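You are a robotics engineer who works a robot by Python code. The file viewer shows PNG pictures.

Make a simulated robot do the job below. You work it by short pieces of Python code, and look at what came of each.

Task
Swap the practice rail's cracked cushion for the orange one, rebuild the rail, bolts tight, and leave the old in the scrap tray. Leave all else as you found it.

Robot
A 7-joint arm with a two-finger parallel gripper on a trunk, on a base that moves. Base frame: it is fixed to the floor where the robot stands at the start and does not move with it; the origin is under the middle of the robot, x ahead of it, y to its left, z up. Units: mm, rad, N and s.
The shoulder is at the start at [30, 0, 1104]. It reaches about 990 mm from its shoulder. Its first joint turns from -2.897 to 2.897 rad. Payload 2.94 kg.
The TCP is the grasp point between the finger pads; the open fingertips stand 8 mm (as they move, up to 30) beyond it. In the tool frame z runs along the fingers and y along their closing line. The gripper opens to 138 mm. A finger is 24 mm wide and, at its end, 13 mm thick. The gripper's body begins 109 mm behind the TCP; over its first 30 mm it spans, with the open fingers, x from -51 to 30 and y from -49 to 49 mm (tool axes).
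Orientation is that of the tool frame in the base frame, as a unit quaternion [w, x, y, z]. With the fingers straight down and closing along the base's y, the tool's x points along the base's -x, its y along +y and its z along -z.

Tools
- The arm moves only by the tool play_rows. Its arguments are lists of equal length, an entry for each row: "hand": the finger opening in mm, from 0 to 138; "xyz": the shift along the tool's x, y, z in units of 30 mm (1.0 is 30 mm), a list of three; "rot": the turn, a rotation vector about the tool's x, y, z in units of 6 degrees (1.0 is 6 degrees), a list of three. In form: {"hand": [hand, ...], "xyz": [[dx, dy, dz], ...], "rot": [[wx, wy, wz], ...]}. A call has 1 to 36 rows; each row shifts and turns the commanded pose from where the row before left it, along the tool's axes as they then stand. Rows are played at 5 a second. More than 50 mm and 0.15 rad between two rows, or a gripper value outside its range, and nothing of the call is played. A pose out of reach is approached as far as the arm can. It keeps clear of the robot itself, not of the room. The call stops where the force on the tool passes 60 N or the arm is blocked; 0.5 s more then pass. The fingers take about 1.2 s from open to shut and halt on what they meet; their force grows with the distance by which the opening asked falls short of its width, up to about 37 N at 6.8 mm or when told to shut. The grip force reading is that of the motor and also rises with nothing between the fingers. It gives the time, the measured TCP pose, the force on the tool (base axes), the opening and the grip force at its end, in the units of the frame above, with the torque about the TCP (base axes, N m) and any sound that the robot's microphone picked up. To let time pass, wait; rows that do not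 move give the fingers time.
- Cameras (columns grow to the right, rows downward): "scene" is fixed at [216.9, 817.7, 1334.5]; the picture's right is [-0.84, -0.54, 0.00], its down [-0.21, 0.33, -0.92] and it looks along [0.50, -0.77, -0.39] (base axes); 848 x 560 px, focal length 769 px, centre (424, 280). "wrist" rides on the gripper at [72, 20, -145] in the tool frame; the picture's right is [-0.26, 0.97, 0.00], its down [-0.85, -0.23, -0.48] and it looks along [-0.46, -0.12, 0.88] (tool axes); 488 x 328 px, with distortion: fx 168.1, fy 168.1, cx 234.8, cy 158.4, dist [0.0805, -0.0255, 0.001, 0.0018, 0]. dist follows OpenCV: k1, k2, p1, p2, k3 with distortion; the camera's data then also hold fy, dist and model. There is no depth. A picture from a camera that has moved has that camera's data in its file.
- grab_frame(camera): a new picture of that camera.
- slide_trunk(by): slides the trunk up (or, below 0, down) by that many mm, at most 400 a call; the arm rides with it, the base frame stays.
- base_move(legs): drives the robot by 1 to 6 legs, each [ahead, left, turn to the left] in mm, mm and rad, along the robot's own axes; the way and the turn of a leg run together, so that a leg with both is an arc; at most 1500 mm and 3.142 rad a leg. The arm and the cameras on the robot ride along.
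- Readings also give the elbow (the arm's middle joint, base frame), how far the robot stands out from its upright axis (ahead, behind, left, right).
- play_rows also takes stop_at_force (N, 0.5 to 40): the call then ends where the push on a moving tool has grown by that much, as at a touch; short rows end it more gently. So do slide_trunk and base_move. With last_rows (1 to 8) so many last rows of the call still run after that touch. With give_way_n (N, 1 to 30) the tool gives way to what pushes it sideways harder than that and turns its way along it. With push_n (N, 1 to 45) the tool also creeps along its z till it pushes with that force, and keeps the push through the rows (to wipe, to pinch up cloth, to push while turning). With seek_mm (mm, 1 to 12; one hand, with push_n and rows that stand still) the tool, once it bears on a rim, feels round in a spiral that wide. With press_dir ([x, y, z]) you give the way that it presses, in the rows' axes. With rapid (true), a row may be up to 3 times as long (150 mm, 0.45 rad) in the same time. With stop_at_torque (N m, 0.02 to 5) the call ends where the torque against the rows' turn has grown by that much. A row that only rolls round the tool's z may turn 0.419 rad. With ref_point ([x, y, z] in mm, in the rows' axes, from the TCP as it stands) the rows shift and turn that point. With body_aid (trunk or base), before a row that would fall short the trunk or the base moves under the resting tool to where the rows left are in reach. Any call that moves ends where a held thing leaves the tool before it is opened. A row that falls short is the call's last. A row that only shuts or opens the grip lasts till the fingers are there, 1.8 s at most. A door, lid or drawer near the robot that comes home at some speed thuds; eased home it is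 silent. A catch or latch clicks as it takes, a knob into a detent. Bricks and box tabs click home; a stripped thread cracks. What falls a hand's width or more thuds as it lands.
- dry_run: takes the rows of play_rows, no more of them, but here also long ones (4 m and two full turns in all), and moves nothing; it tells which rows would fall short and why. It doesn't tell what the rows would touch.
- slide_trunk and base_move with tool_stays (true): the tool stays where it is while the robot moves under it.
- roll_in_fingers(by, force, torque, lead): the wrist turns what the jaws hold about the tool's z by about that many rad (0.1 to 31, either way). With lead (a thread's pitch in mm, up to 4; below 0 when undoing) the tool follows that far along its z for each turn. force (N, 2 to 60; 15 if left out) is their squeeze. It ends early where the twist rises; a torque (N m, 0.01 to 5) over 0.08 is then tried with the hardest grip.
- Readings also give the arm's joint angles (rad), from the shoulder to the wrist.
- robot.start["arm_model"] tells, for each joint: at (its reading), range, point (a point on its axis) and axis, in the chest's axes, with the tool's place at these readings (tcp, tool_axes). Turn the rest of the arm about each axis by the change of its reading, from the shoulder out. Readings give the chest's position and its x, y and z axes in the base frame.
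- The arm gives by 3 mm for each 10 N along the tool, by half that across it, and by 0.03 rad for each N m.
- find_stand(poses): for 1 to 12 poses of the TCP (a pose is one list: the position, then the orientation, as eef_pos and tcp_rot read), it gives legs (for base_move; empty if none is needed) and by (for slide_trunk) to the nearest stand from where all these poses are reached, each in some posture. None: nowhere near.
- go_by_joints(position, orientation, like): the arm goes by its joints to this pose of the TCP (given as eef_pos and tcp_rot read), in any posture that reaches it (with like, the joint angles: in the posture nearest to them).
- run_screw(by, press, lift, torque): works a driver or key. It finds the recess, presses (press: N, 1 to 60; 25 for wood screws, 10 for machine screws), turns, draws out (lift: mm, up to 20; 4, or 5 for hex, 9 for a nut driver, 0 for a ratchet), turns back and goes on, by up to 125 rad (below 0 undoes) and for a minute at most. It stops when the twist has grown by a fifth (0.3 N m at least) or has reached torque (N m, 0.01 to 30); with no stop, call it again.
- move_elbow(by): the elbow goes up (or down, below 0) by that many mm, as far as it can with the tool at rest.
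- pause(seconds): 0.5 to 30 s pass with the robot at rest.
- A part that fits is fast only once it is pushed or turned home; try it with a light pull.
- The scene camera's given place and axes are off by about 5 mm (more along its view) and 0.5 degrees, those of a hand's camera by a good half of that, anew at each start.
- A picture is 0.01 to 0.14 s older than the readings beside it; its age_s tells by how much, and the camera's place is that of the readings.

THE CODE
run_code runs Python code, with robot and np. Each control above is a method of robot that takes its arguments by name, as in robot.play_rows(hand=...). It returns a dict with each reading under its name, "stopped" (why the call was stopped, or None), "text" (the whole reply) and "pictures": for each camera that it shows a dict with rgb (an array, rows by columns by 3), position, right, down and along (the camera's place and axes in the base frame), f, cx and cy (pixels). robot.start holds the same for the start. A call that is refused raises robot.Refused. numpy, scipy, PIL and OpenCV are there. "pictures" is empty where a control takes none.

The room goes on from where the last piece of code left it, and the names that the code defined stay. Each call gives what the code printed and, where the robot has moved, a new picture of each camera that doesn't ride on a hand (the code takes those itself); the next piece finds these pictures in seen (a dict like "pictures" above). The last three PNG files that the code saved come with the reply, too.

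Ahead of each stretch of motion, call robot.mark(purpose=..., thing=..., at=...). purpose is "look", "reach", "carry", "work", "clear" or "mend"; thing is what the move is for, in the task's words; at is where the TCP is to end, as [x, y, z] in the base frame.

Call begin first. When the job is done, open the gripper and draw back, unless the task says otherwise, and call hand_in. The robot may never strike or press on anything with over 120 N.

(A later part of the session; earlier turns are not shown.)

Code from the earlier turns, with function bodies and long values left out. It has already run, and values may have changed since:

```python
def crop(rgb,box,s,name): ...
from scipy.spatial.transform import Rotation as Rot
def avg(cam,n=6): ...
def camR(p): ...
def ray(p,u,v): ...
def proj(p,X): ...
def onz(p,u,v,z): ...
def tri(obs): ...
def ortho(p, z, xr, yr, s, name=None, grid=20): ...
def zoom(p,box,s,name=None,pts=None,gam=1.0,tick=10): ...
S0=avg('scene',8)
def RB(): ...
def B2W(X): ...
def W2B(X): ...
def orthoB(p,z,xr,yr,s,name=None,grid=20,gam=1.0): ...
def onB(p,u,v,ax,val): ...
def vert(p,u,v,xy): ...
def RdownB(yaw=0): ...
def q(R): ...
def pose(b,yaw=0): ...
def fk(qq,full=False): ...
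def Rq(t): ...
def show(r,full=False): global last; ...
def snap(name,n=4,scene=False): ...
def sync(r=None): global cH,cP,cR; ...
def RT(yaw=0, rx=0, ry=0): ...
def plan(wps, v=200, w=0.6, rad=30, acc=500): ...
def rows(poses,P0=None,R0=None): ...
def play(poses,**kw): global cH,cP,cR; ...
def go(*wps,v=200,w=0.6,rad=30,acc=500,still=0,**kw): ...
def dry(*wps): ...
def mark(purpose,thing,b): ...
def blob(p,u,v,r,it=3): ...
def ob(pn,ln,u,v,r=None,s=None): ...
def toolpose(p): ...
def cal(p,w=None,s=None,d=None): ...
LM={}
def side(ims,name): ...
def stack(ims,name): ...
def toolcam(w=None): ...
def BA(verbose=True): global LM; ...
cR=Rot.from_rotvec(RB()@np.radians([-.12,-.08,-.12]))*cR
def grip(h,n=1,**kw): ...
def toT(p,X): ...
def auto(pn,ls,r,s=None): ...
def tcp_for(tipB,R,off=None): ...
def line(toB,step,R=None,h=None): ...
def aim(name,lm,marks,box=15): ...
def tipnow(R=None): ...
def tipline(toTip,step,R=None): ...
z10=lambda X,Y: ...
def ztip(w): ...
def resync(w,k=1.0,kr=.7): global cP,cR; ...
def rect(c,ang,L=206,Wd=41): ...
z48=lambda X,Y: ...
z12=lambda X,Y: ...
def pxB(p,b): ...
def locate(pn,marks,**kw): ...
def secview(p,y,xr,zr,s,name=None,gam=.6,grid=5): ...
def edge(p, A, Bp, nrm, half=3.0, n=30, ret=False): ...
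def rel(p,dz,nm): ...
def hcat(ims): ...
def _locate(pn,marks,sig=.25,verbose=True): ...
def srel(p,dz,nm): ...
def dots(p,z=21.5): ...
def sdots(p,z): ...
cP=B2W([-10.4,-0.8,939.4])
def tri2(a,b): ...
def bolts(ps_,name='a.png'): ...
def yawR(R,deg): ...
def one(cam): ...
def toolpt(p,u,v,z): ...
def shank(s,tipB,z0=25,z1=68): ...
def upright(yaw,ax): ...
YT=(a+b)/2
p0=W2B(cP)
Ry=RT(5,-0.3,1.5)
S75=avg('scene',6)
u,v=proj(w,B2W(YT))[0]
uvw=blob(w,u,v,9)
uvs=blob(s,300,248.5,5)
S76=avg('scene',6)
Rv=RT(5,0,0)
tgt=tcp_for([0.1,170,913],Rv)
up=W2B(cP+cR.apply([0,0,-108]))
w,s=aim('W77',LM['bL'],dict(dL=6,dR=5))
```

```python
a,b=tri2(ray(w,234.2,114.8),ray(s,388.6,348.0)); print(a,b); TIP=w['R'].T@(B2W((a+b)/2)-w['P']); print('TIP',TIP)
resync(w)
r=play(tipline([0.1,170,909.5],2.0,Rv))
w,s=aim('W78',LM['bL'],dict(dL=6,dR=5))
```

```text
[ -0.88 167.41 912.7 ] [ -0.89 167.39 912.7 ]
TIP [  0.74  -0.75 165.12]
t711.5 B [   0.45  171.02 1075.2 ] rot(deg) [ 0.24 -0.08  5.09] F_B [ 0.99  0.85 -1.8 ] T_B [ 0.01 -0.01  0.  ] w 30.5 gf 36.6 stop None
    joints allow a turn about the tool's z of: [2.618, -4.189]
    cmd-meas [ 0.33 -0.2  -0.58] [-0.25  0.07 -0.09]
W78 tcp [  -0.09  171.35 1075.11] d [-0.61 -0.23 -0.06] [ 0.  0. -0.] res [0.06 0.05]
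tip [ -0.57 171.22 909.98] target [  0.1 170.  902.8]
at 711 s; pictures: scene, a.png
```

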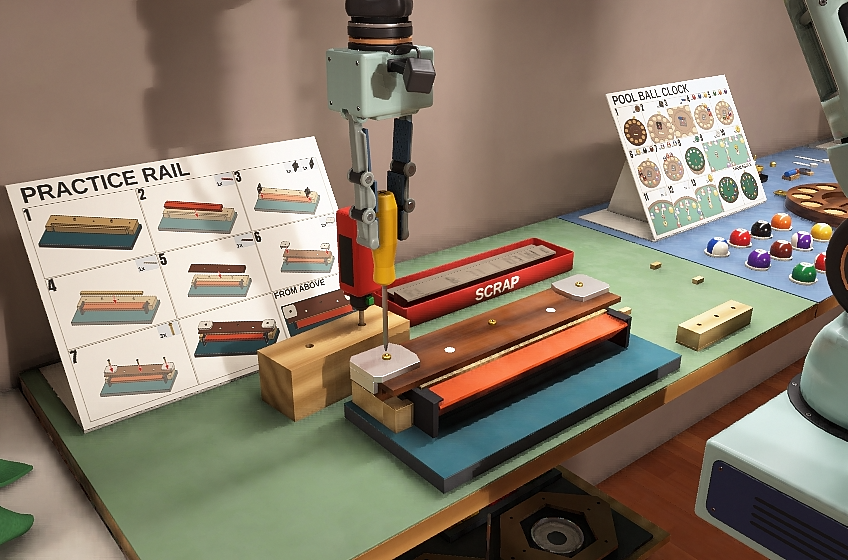

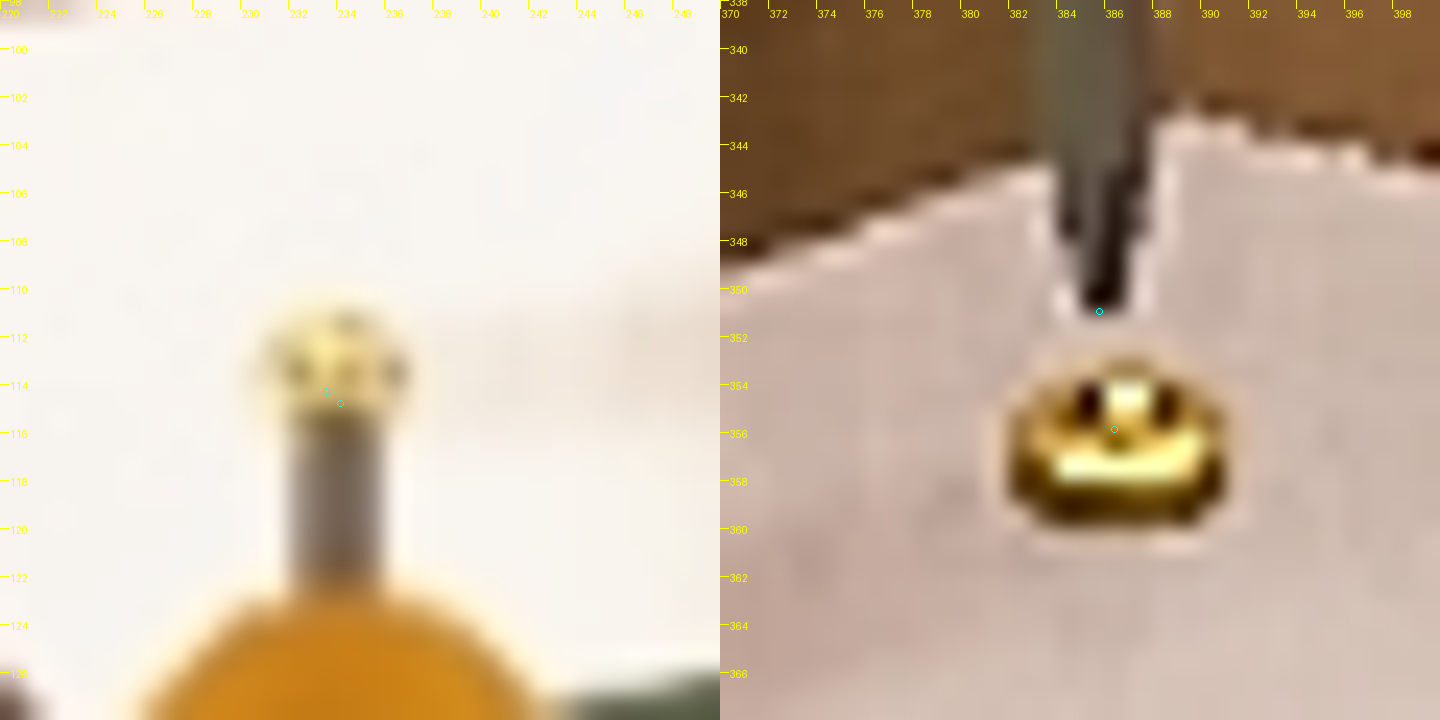

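```python
mark('work','left bolt',W2B(cP)-[0,0,9])
r=robot.run_screw(by=6.3,press=14,lift=4,torque=0.45); show(r); sync(r); RL=r
w,s=aim('W79',LM['bL'],dict(dL=6,dR=5))
bolts([cal(S0),s],'b.png')
```

```text
t750.7 B [  -0.92  170.05 1068.3 ] rot(deg) [  0.19  -0.37 106.17] F_B [ 0.76 -0.07 -1.2 ] T_B [ 0.01 -0.04 -0.02] w 30.5 gf 37.1 stop None
    turned: 6.266
W79 tcp [  -1.17  169.23 1068.25] d [-0.14  0.09  0.01] [ 0.  0. -0.] res [0.02]
tip [ -0.15 169.8  903.13] target [  0.1 170.  902.8]
at 751 s; pictures: scene, a.png, b.png
```

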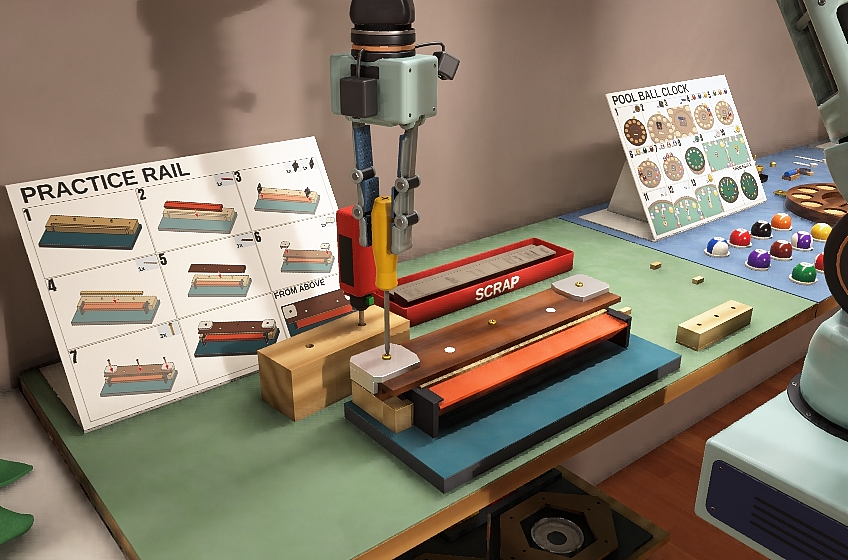

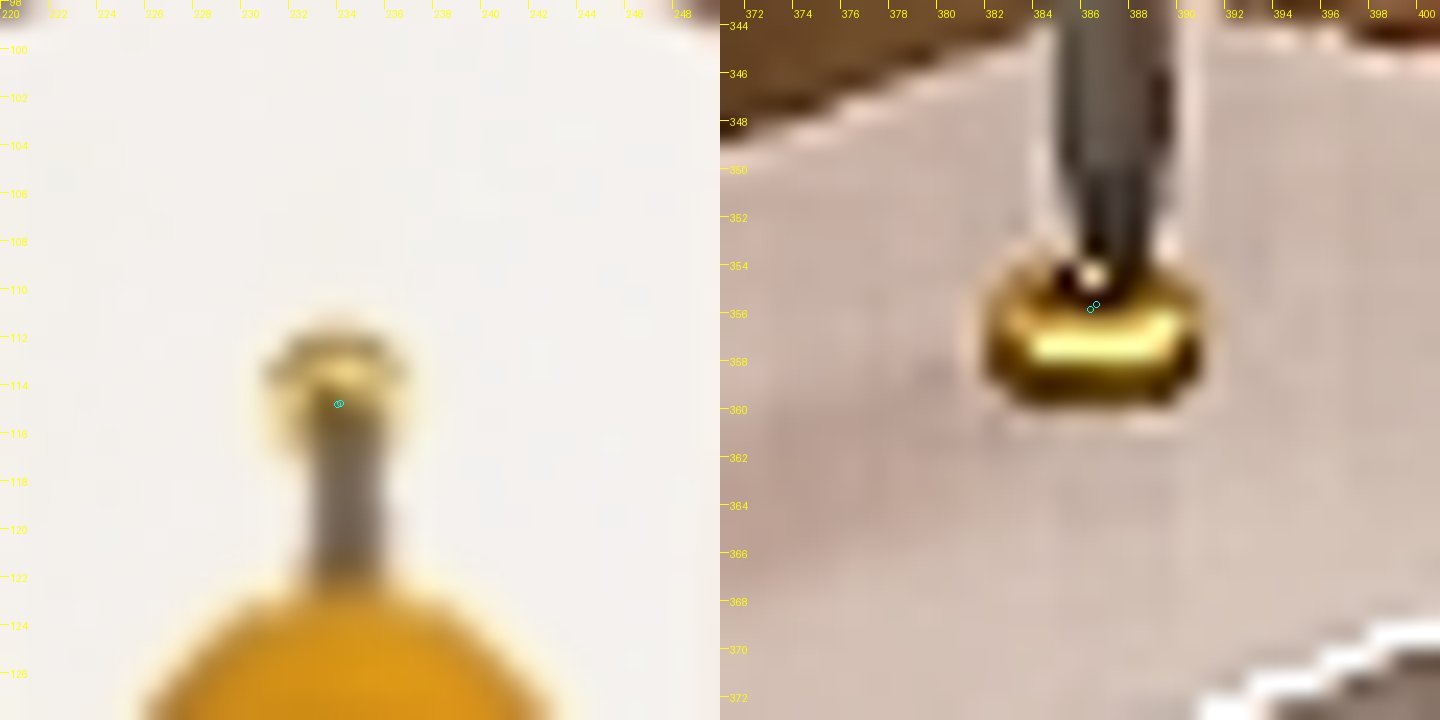

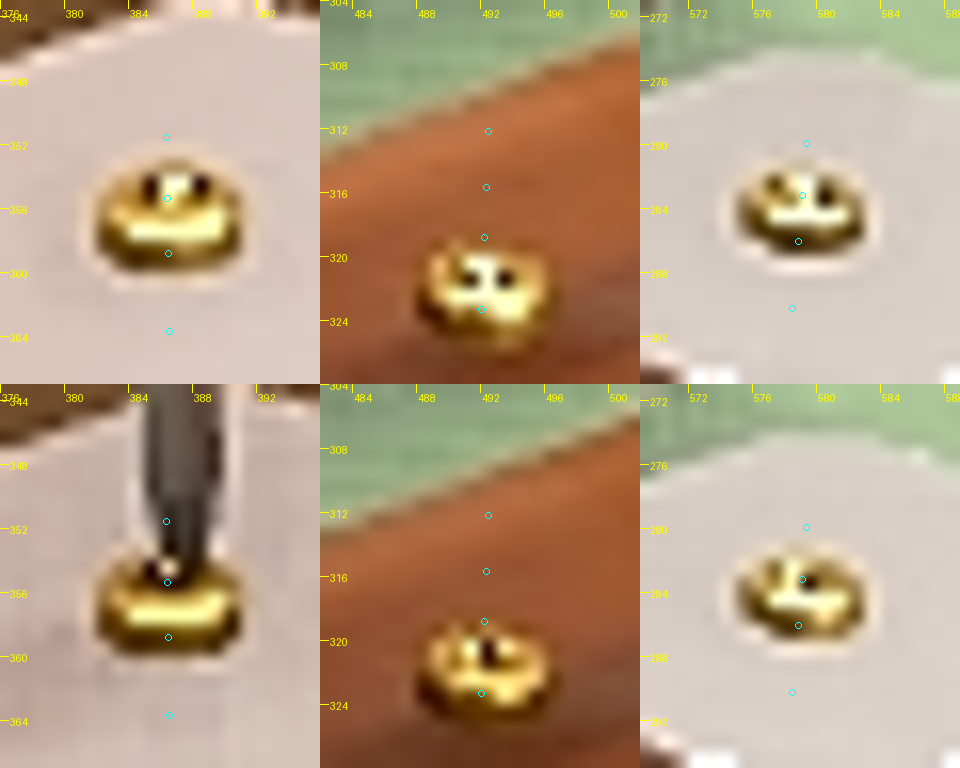

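```python
mark('work','left bolt',W2B(cP)-[0,0,3])
def turn(deg,push,still=0,tq=0.4,step=3.5):
    n=int(np.ceil(abs(deg)/step)) if deg else 0
    r=robot.play_rows(hand=[0]*(n+still),xyz=[[0,0,0]]*(n+still),rot=[[0,0,0]]*still+[[0,0,deg/max(n,1)/6]]*n,push_n=push,stop_at_torque=tq,ref_point=[float(a) for a in TIP]); show(r); sync(r); return r
ims=[];ims2=[]
def shot():
    p=avg('scene',4); q=avg('wrist',3); ims.append(zoom(p,(378,343,395,363),14,tick=0)); ims2.append(zoom(q,(222,158,248,184),238/26,tick=0))
shot()
for k in range(3):
    r=turn(30,15,still=4 if k==0 else 0); shot()
    if r['stopped']: break
stack([hcat(ims),hcat(ims2)],'a.png')
```

```text
t753.8 B [  -0.98  170.24 1067.2 ] rot(deg) [ 0.06 -0.37 76.77] F_B [ 0.09 -0.6  14.9 ] T_B [-0.12  0.04 -0.04] w 30.5 gf 36.7 stop None
    joints allow a turn about the tool's z of: [3.84, -2.967]
t756.1 B [  -1.34  169.07 1068.5 ] rot(deg) [ 0.27 -0.2  46.77] F_B [ 0.7   0.12 13.1 ] T_B [-0.02  0.02  0.  ] w 30.5 gf 36.9 stop None
    joints allow a turn about the tool's z of: [3.316, -3.491]
t758.2 B [   1.39  170.69 1067.1 ] rot(deg) [-0.1  -0.13 16.69] F_B [-1.72 -1.5  13.7 ] T_B [-0.14  0.09  0.01] w 30.5 gf 36.7 stop None
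    joints allow a turn about the tool's z of: [2.793, -4.014]
at 758 s; pictures: scene, a.png
```

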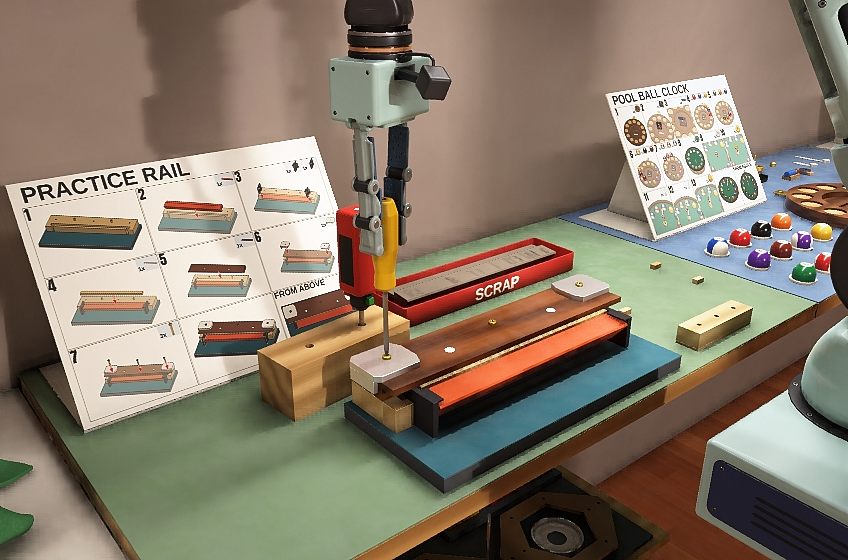

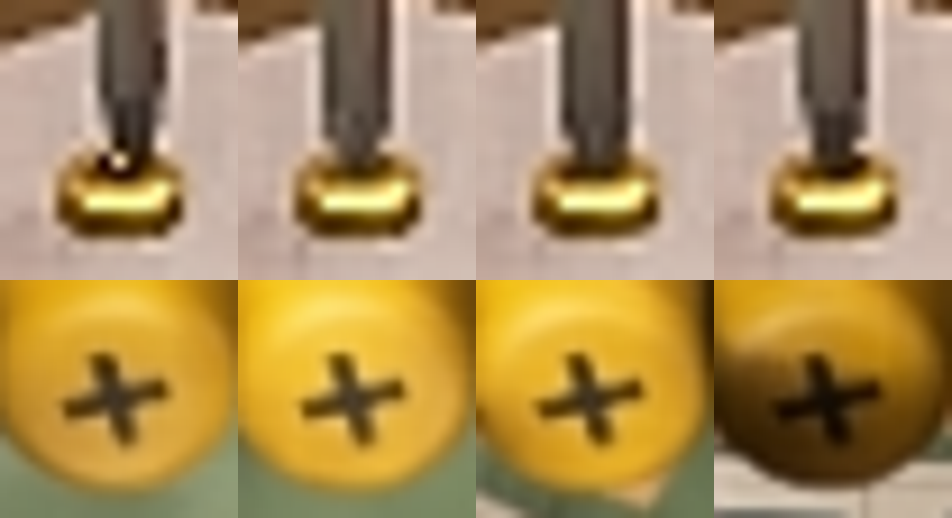

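```python
r=turn(40,15)
Sx=avg('scene',6)
r=play([(cP+cR.apply([0,0,-d]),cR,0) for d in (5,10,14,16)])
S80=avg('scene',10); W=snap('W80',8)
hcat([zoom(p,(378,343,395,363),20,tick=0) for p in (S76,Sx,S80)]).save('a.png')
```

```text
t761.1 B [  -0.14  169.25 1067.5 ] rot(deg) [  0.26  -0.19 -23.27] F_B [-0.74 -1.29 13.2 ] T_B [-0.14  0.06 -0.01] w 30.5 gf 36.8 stop None
    joints allow a turn about the tool's z of: [2.094, -4.712]
t762.2 B [   0.5   169.88 1076.5 ] rot(deg) [  0.34   0.05 -23.38] F_B [ 0.38  0.44 -0.8 ] T_B [-0.06  0.02  0.03] w 30.5 gf 36.5 stop None
    joints allow a turn about the tool's z of: [2.094, -4.712]
    cmd-meas [-0.7  -0.69  7.  ] [-0.13 -0.22  0.11]
at 762 s; pictures: scene, a.png
```

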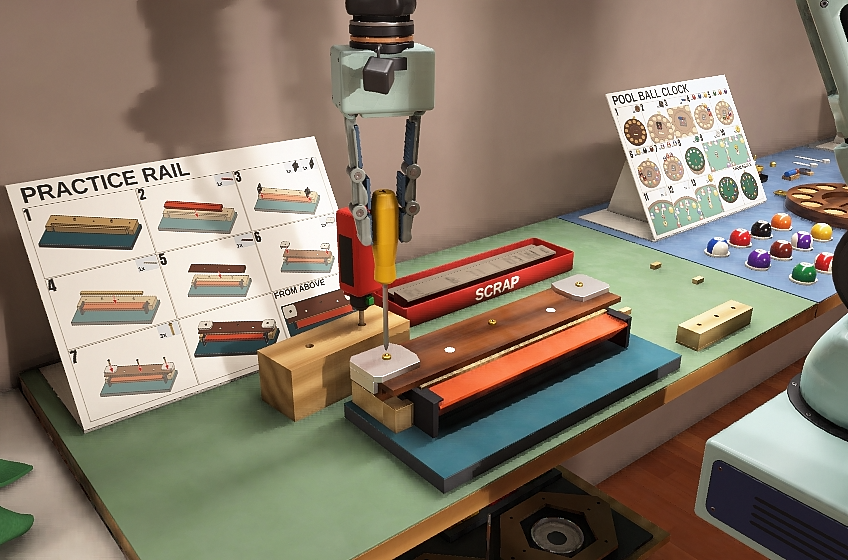

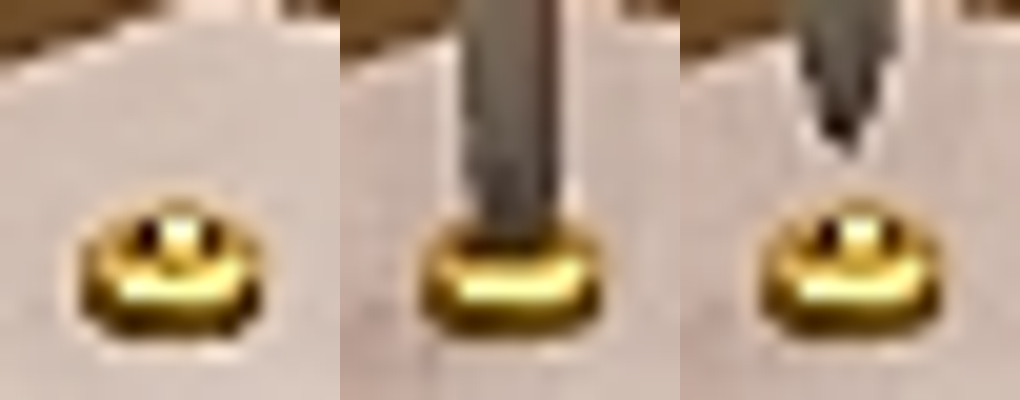

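```python
w,s=aim('W80',LM['bL'],dict(dL=6,dR=5))
print(tri2(ray(w,234.2,114.8),ray(s,386.4,350.8)))
```

```text
W80 tcp [  -0.14  169.58 1076.37] d [-0.62 -0.31  0.09] [-0.    0.01 -0.  ] res [0.13 0.04]
tip [ -1.15 170.31 911.25] target [  0.1 170.  902.8]
(array([ -0.9 , 170.13, 909.98]), array([ -0.67, 170.45, 909.98]))
at 762 s; pictures: a.png
```

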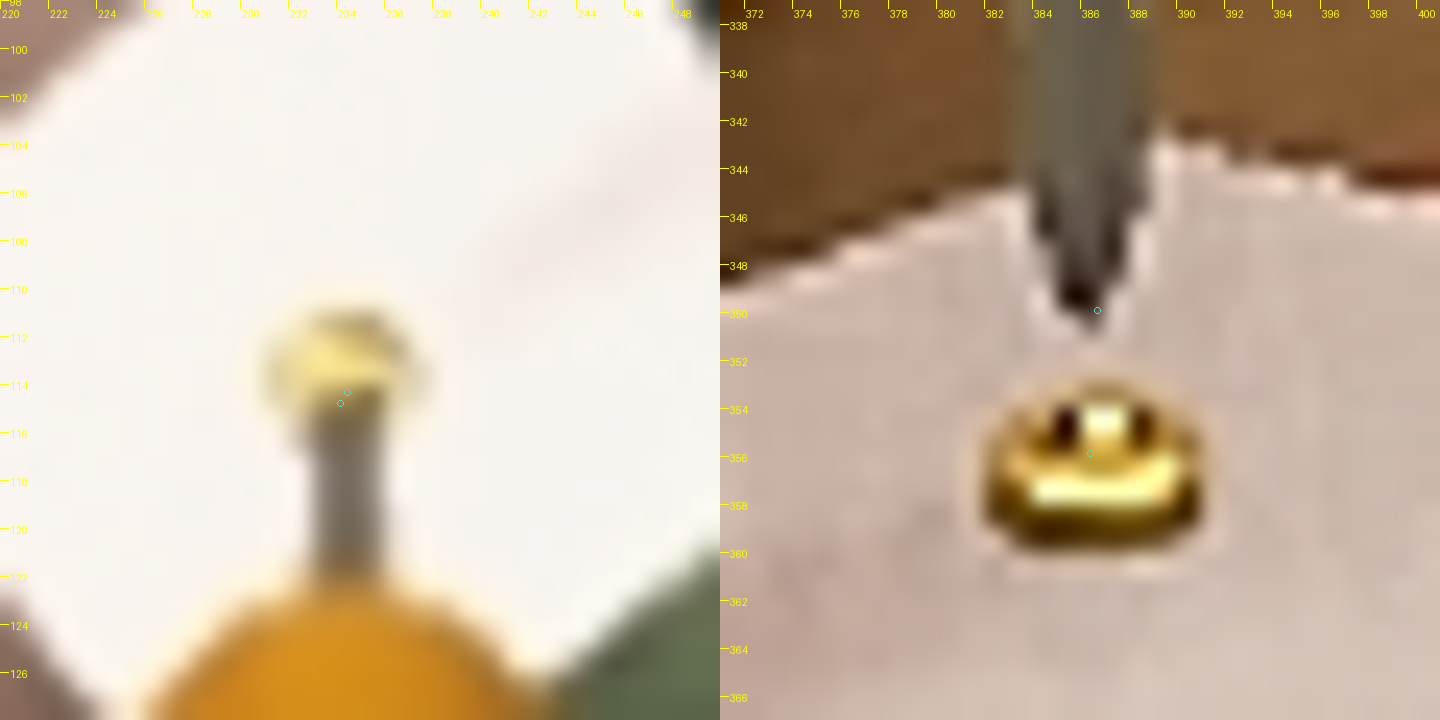

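```python
TIP=w['R'].T@(B2W([-0.8,170.3,910.0])-w['P']); resync(w)
r=play(tipline([0.0,170.0,903.5],3.3))
r=turn(45,22,still=6,tq=0.1,step=1.5)
ims=[];ims2=[];shot()
if not r['stopped']:
    r=turn(50,22,tq=0.1,step=1.5); shot()
stack([hcat(ims),hcat(ims2)],'a.png')
```

```text
t762.9 B [   0.97  169.4  1070.3 ] rot(deg) [  0.34   0.05 -23.38] F_B [ 0.38 -0.19 -0.2 ] T_B [ 0.02 -0.02 -0.01] w 30.5 gf 36.8 stop None
    joints allow a turn about the tool's z of: [2.094, -4.712]
    cmd-meas [-0.53  0.04 -0.42] [-0.   -0.05  0.09]
t766.9 B [   0.88  169.68 1067.1 ] rot(deg) [ -0.02   0.12 -38.36] F_B [-1.02 -1.07  1.3 ] T_B [-0.1   0.06  0.  ] w 30.5 gf 36.3 stop stopped in row 18: the torque grew by the amount asked; the commanded pose is now the measured one
    joints allow a turn about the tool's z of: [1.92, -5.061]
    stopped in row 18: the torque grew by the amount asked; the commanded pose is now the measured one
at 767 s; pictures: scene, a.png
```

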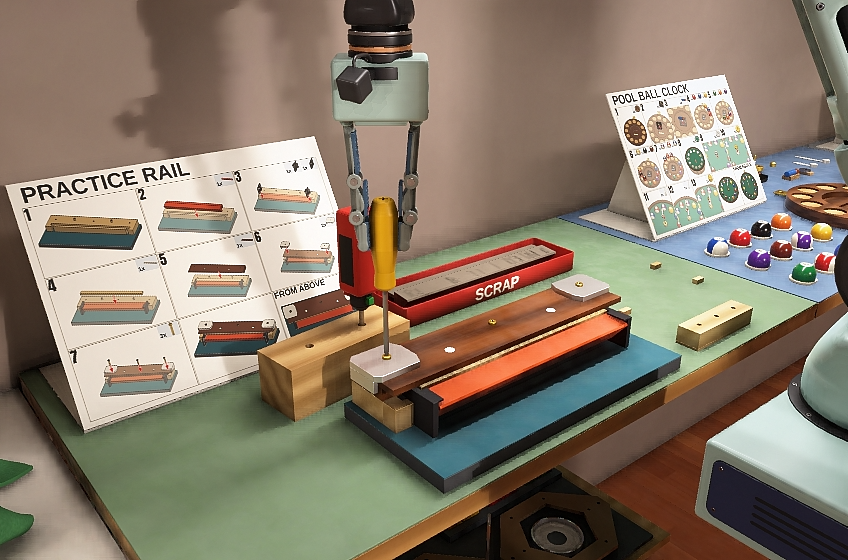

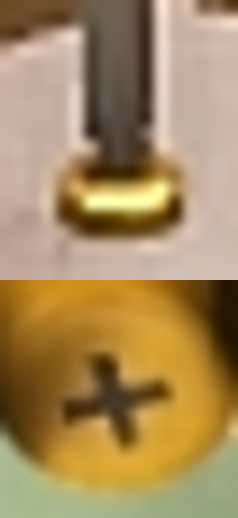

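```python
def step(deg,push,still=0):
    r=robot.play_rows(hand=[0]*(1+still),xyz=[[0,0,0]]*(1+still),rot=[[0,0,0]]*still+[[0,0,deg/6]],push_n=push,ref_point=[float(a) for a in TIP]); show(r); sync(r); return r
ims=[];ims2=[]
for k in range(5):
    r=step(2,24,still=7 if k==0 else 0); shot()
    if abs(r['wrist_torque'][2])>0.38 or r['stopped']: break
stack([hcat(ims),hcat(ims2)],'a.png')
```

```text
t768.9 B [   1.32  169.93 1067.1 ] rot(deg) [ -0.15   0.21 -39.85] F_B [-1.61 -0.21 22.2 ] T_B [-0.17  0.42  0.22] w 30.5 gf 37.0 stop None
    joints allow a turn about the tool's z of: [1.92, -5.061]
t769.5 B [   1.41  168.7  1067.8 ] rot(deg) [  0.08   0.25 -42.56] F_B [-1.26  0.33 22.9 ] T_B [-0.14  0.53  0.03] w 30.5 gf 36.2 stop None
    joints allow a turn about the tool's z of: [1.745, -5.061]
t770.0 B [   3.08  168.08 1067.9 ] rot(deg) [  0.01   0.71 -44.31] F_B [-2.58 -1.78 22.1 ] T_B [-0.09  0.38  0.06] w 30.5 gf 36.8 stop None
    joints allow a turn about the tool's z of: [1.745, -5.061]
t770.5 B [   1.14  170.19 1067.4 ] rot(deg) [ -0.12  -0.02 -46.32] F_B [-2.13 -1.22 25.4 ] T_B [-0.2   0.29  0.04] w 30.5 gf 36.8 stop None
    joints allow a turn about the tool's z of: [1.745, -5.061]
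t771.0 B [   1.33  170.57 1067.5 ] rot(deg) [ -0.47  -0.07 -48.13] F_B [-2.   -0.96 21.9 ] T_B [-0.27  0.28  0.11] w 30.5 gf 37.2 stop None
    joints allow a turn about the tool's z of: [1.745, -5.061]
at 771 s; pictures: scene, a.png
```

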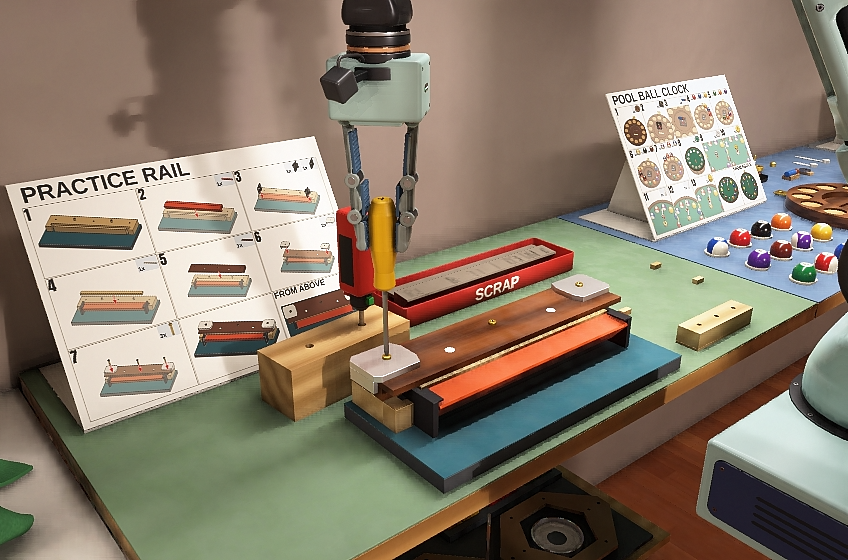

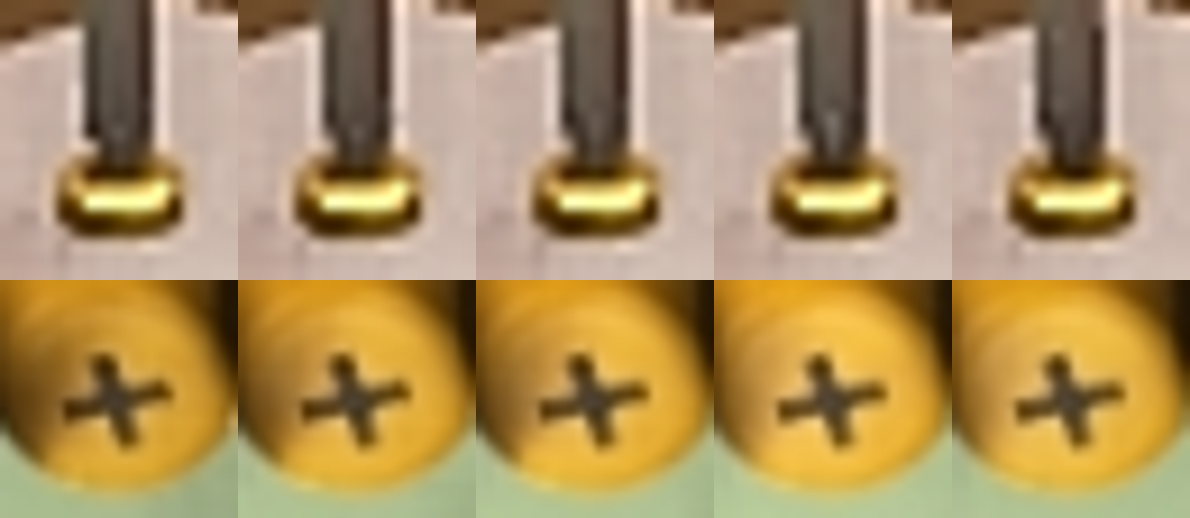

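```python
TIP=np.array([0.7,-0.7,166.0])
HY=np.array([102.2,213.1,888.0]); LM['holeY']=B2W(HY)
tgt=tcp_for(HY+[0,0,8],Rv)
mark('carry','hand driver to its stand',tgt-[0,0,71])
cP=cP+cR.apply([0,0,7.0])   # the aim lies about 7 mm deeper than the pressed tool
up=W2B(cP)+[0,0,32]
r=go((up,cR,0),(tgt+[-8,-3,28],Rv,0),(tgt,Rv,0),v=150,w=0.68,rad=16)
w,s=aim('W81',LM['holeY'],dict(dL=7))
bolts([cal(S76),s],'b.png')
```

```text
t773.7 B [ 106.05  213.   1058.4 ] rot(deg) [0.55 0.2  4.74] F_B [-0.41 -0.03  0.1 ] T_B [0.02 0.03 0.01] w 30.5 gf 37.0 stop None
    joints allow a turn about the tool's z of: [2.618, -3.84]
    cmd-meas [-3.21  0.85  3.6 ] [-0.54 -0.23  0.26]
W81 tcp [ 105.67  212.58 1058.41] d [-0.1 -0.2  0.1] [-0.  0.  0.] res [0.03]
tip [104.47 213.49 892.42] target [102.2 213.1 888. ]
at 774 s; pictures: scene, a.png, b.png
```

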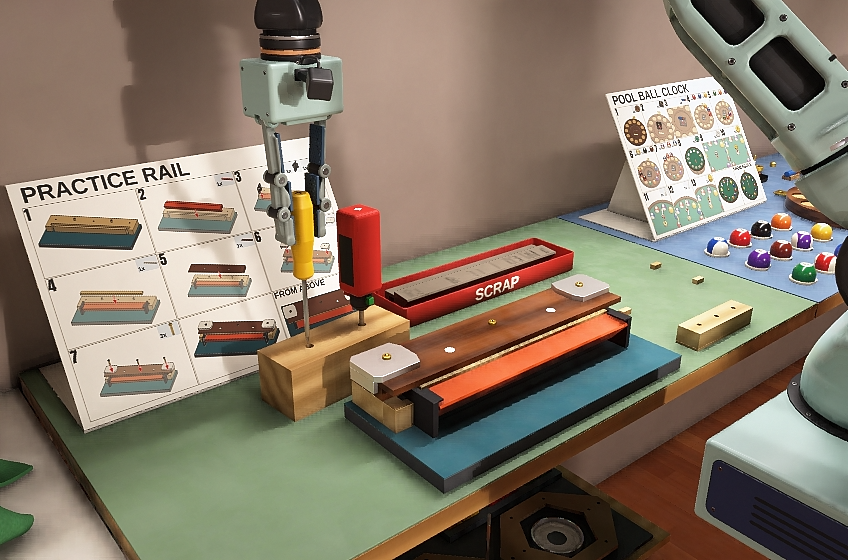

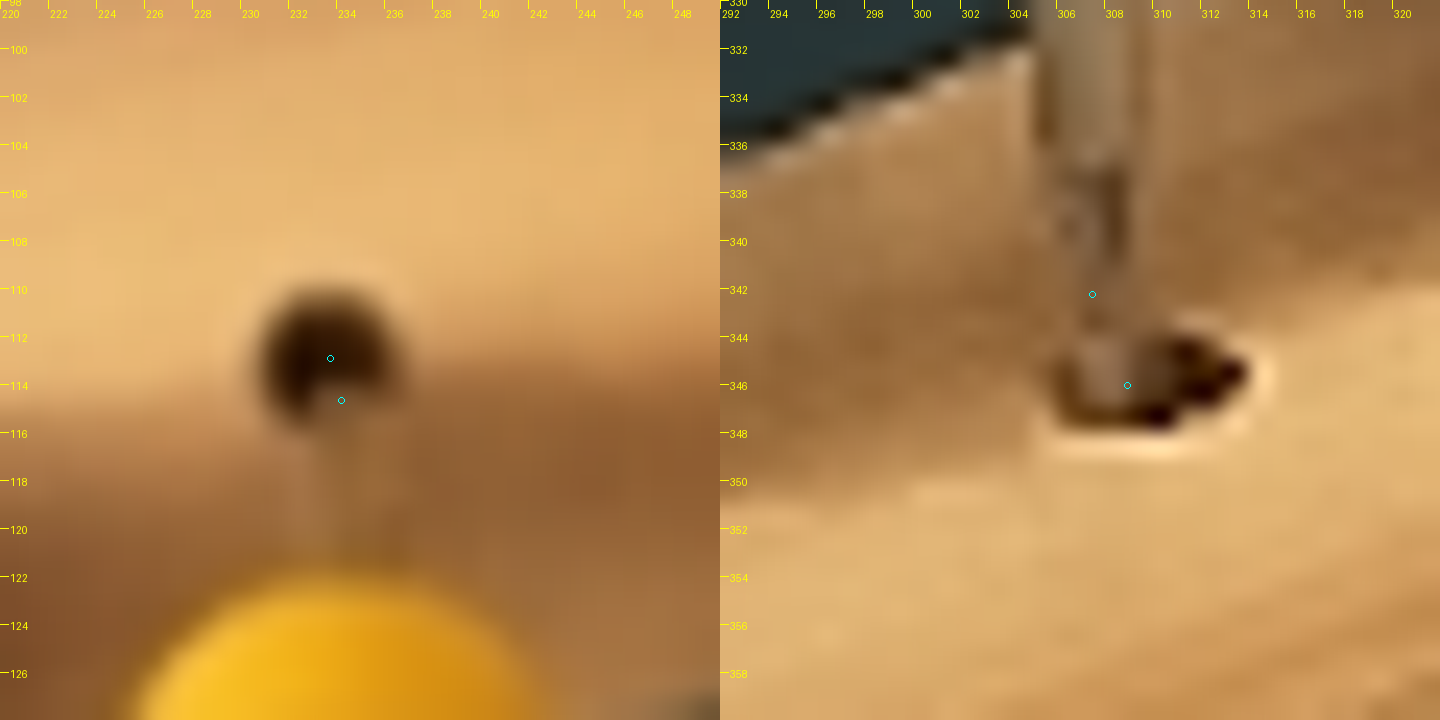

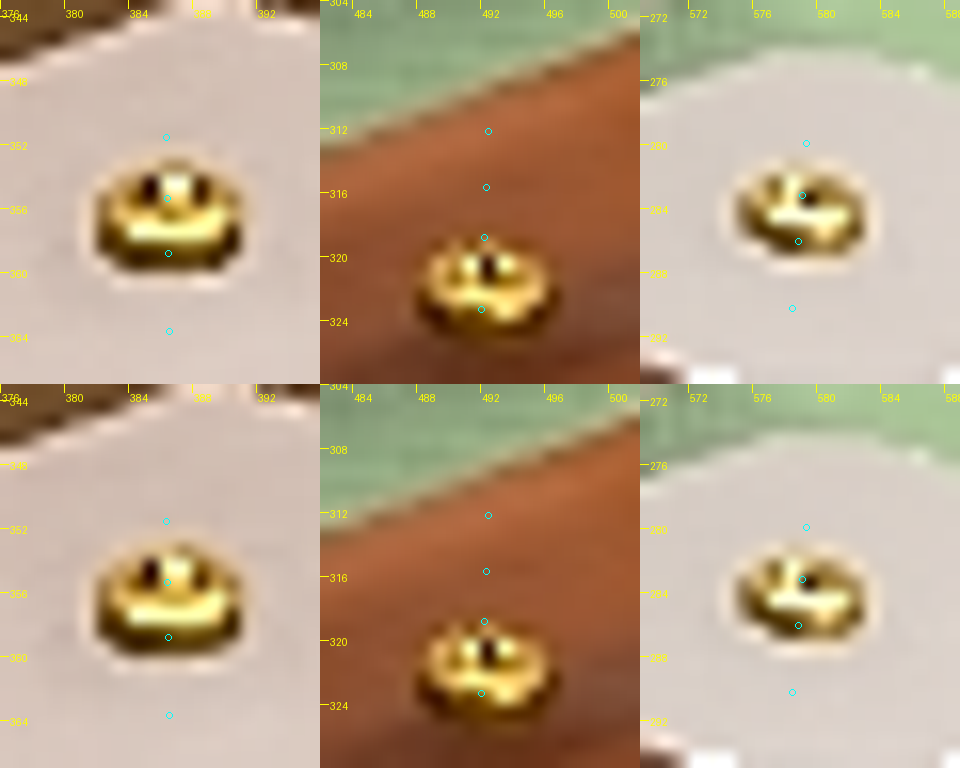

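```python
resync(w); t0=tipnow(); print(t0)
ps=[]
for k,z in enumerate([892,890,886]+list(np.arange(881,829,-5.))+[828,826,824,822.5]):
    f=min(1,(k+1)/2); ps.append((B2W(np.array([t0[0]-2.6*f,t0[1]-0.8*f,z]))-Rv.apply(TIP),Rv,0))
r=play(ps,stop_at_force=4)
S82=avg('scene',6); s=cal(S82)
side([zoom(s,(270,200,400,360),4),zoom(cal(S0),(270,200,400,360),4)],'a.png')
```

```text
[104.64 212.99 892.42]
t775.5 B [ 101.76  211.3  1045.5 ] rot(deg) [ 0.28 -0.3   4.74] F_B [-0.42 -0.66 -0.5 ] T_B [-0.   -0.06  0.01] w 30.5 gf 37.0 stop stopped in row 6: the force on the tool changed by as much as was asked; the commanded pose now lies on the row's line, as far along as the tool got
    joints allow a turn about the tool's z of: [2.793, -3.84]
    stopped in row 6: the force on the tool changed by as much as was asked; the commanded pose now lies on the row's line, as far along as the tool got
at 775 s; pictures: scene, a.png
```

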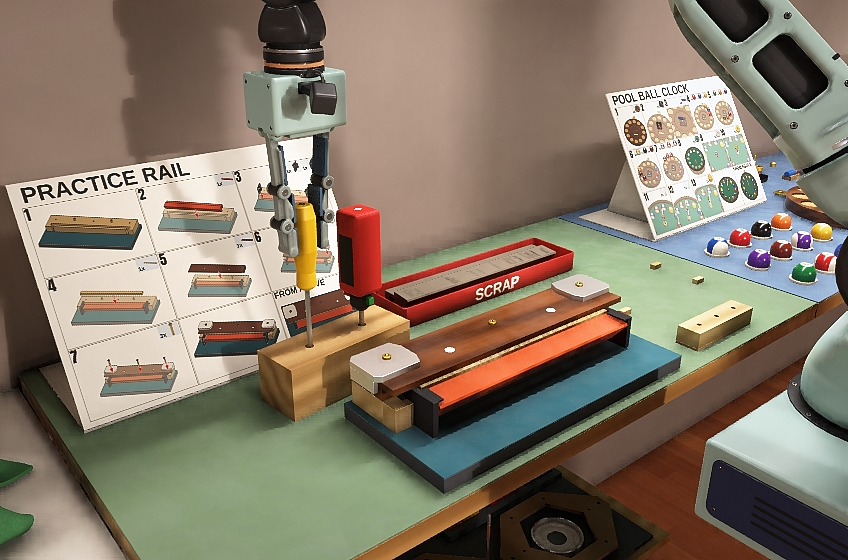

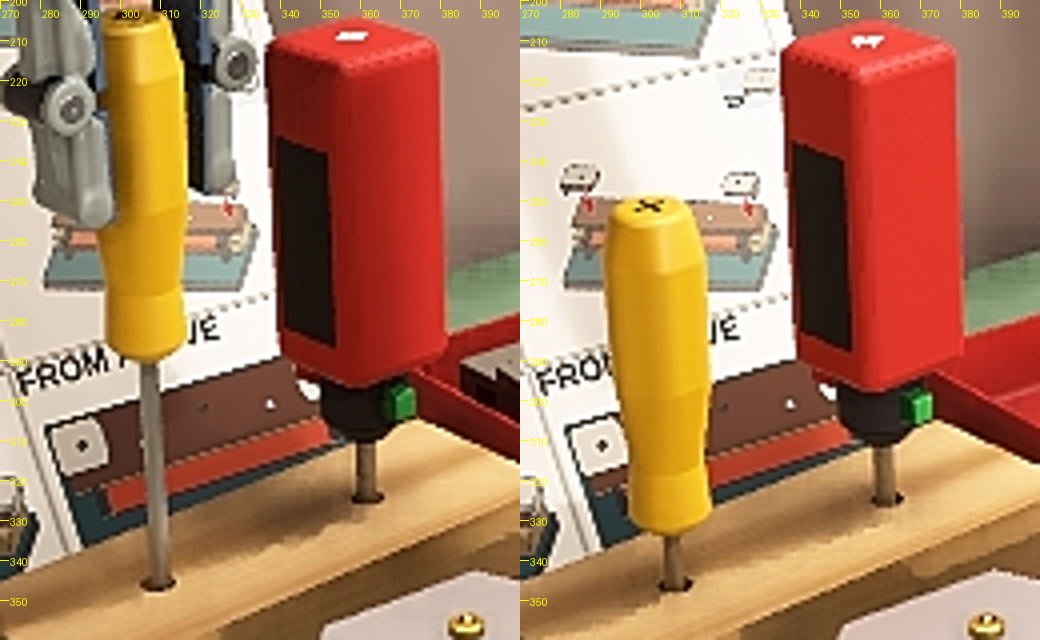

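```python
w,s=aim('W82',LM['holeY'],dict(dL=7))
```

```text
W82 tcp [ 100.79  211.81 1045.33] d [-1.03  0.19  0.01] [ 0.    0.01 -0.01] res [0.09]
tip [101.05 211.82 879.33] target [102.2 213.1 888. ]
at 775 s; pictures: a.png
```

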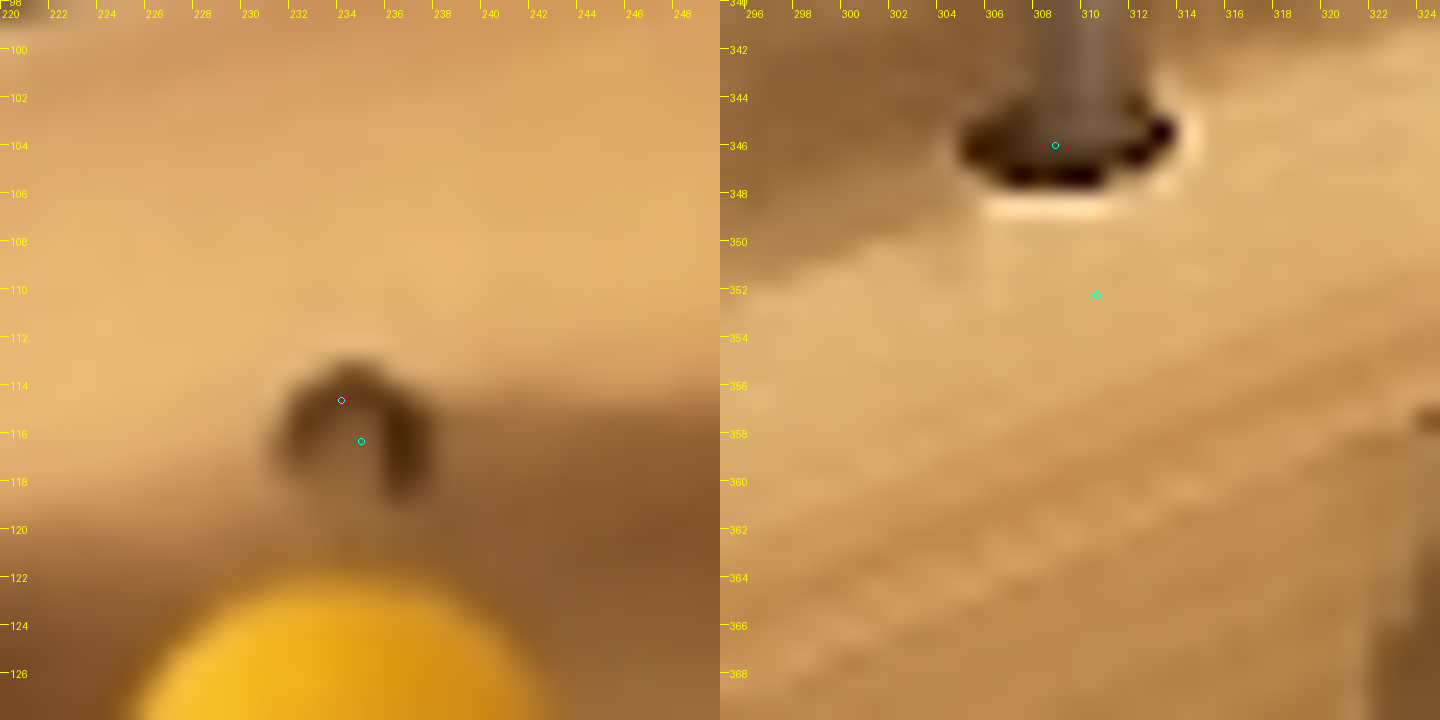

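```python
resync(w); t0=tipnow()
ps=[]
for k,z in enumerate([880.2,879,876]+list(np.arange(871,829,-5.))+[828,826,824,822.5]):
    ps.append((B2W(np.array([t0[0]+0.6,t0[1]+1.1,z]))-Rv.apply(TIP),Rv,0))
r=play(ps,stop_at_force=4)
S83=avg('scene',6); s=cal(S83)
side([zoom(s,(270,200,400,360),4),zoom(cal(S0),(270,200,400,360),4)],'a.png')
```

```text
t776.8 B [ 100.94  214.5  1046.7 ] rot(deg) [-0.13  0.1   5.09] F_B [-0.41 -0.34  0.7 ] T_B [-0.03  0.04  0.  ] w 30.5 gf 36.7 stop stopped in row 4: the force on the tool changed by as much as was asked; the commanded pose now lies on the row's line, as far along as the tool got
    joints allow a turn about the tool's z of: [2.793, -3.84]
    stopped in row 4: the force on the tool changed by as much as was asked; the commanded pose now lies on the row's line, as far along as the tool got
at 777 s; pictures: scene, a.png
```

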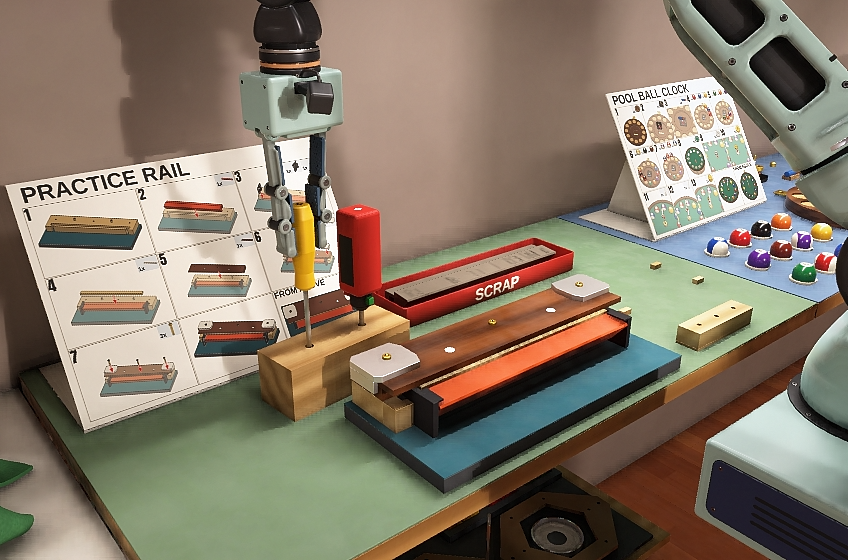

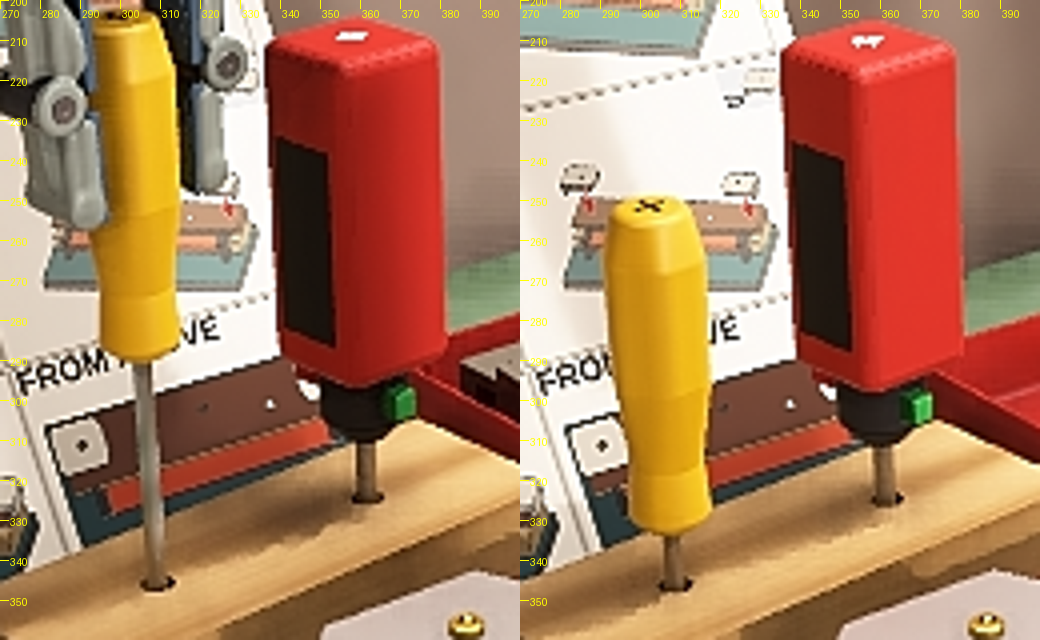

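```python
w82,s82=w,cal(S82)
w,s=aim('W83',LM['holeY'],dict(dL=7))
sE=cal(S80)
hcat([zoom(p,(300,336,320,352),20,tick=2) for p in (sE,s82,s,cal(S75))]).save('b.png')
```

```text
W83 tcp [ 101.64  214.66 1045.89] d [ 0.56  0.22 -0.16] [ 0.   -0.01  0.  ] res [0.05]
tip [100.71 213.58 879.89] target [102.2 213.1 888. ]
at 777 s; pictures: a.png, b.png
```

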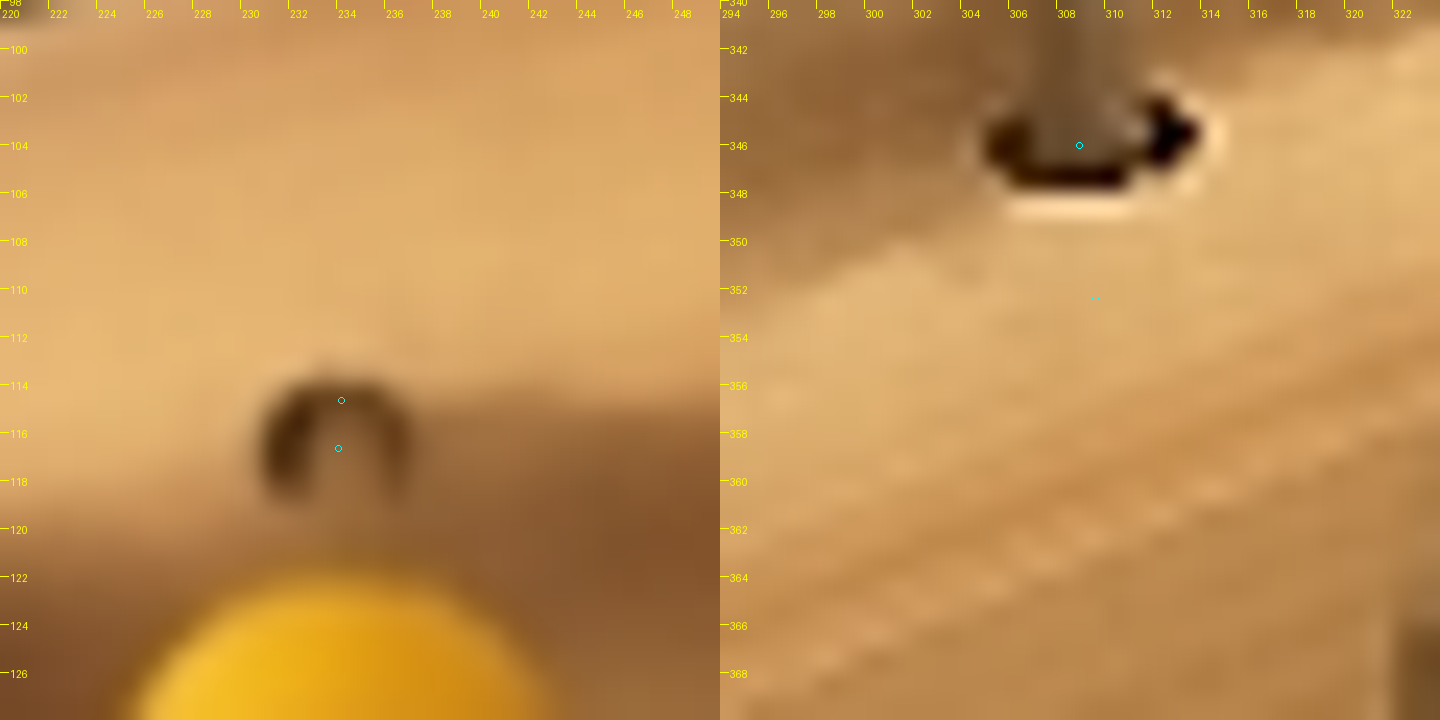

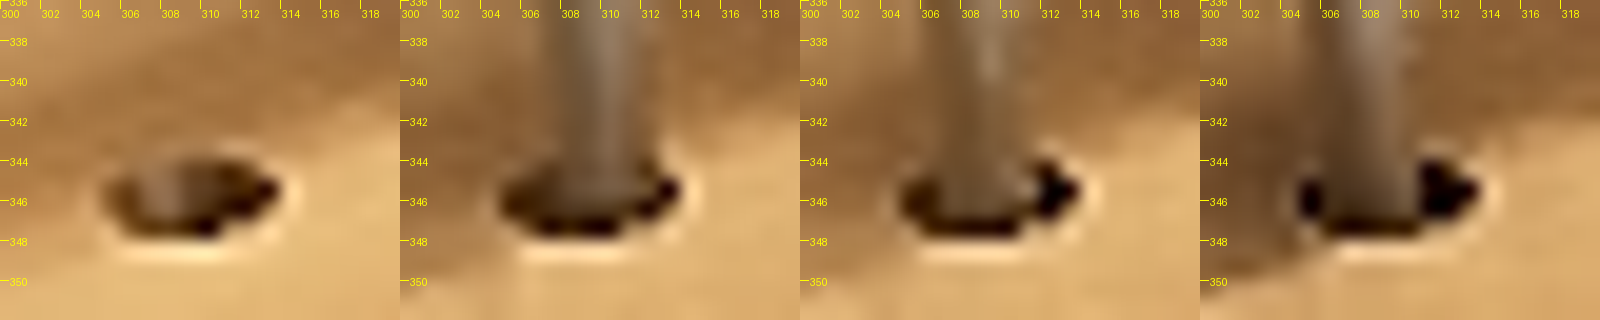

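```python
resync(w); t0=tipnow(); print(t0)
ps=[]
for k,z in enumerate([880.0,879.2,878,875]+list(np.arange(871,829,-5.))+[828,826,824,822.5]):
    f=min(1,(k+1)/2); ps.append((B2W(np.array([t0[0]+1.7*f,t0[1]-0.5*f,z]))-cR.apply(TIP),cR,0))
r=play(ps,stop_at_force=5)
S84=avg('scene',6); s=cal(S84)
side([zoom(s,(270,200,400,360),4),zoom(cal(S0),(270,200,400,360),4)],'a.png')
```

```text
[100.72 213.55 879.89]
t780.4 B [104.15 213.34 989.7 ] rot(deg) [-0.11 -0.02  5.09] F_B [-0.98 -0.21  1.9 ] T_B [ 0.02 -0.03  0.  ] w 30.5 gf 36.2 stop None
    joints allow a turn about the tool's z of: [2.793, -3.84]
    cmd-meas [-0.81  0.82 -1.2 ] [-0.01  0.12  0.03]
at 780 s; pictures: scene, a.png
```

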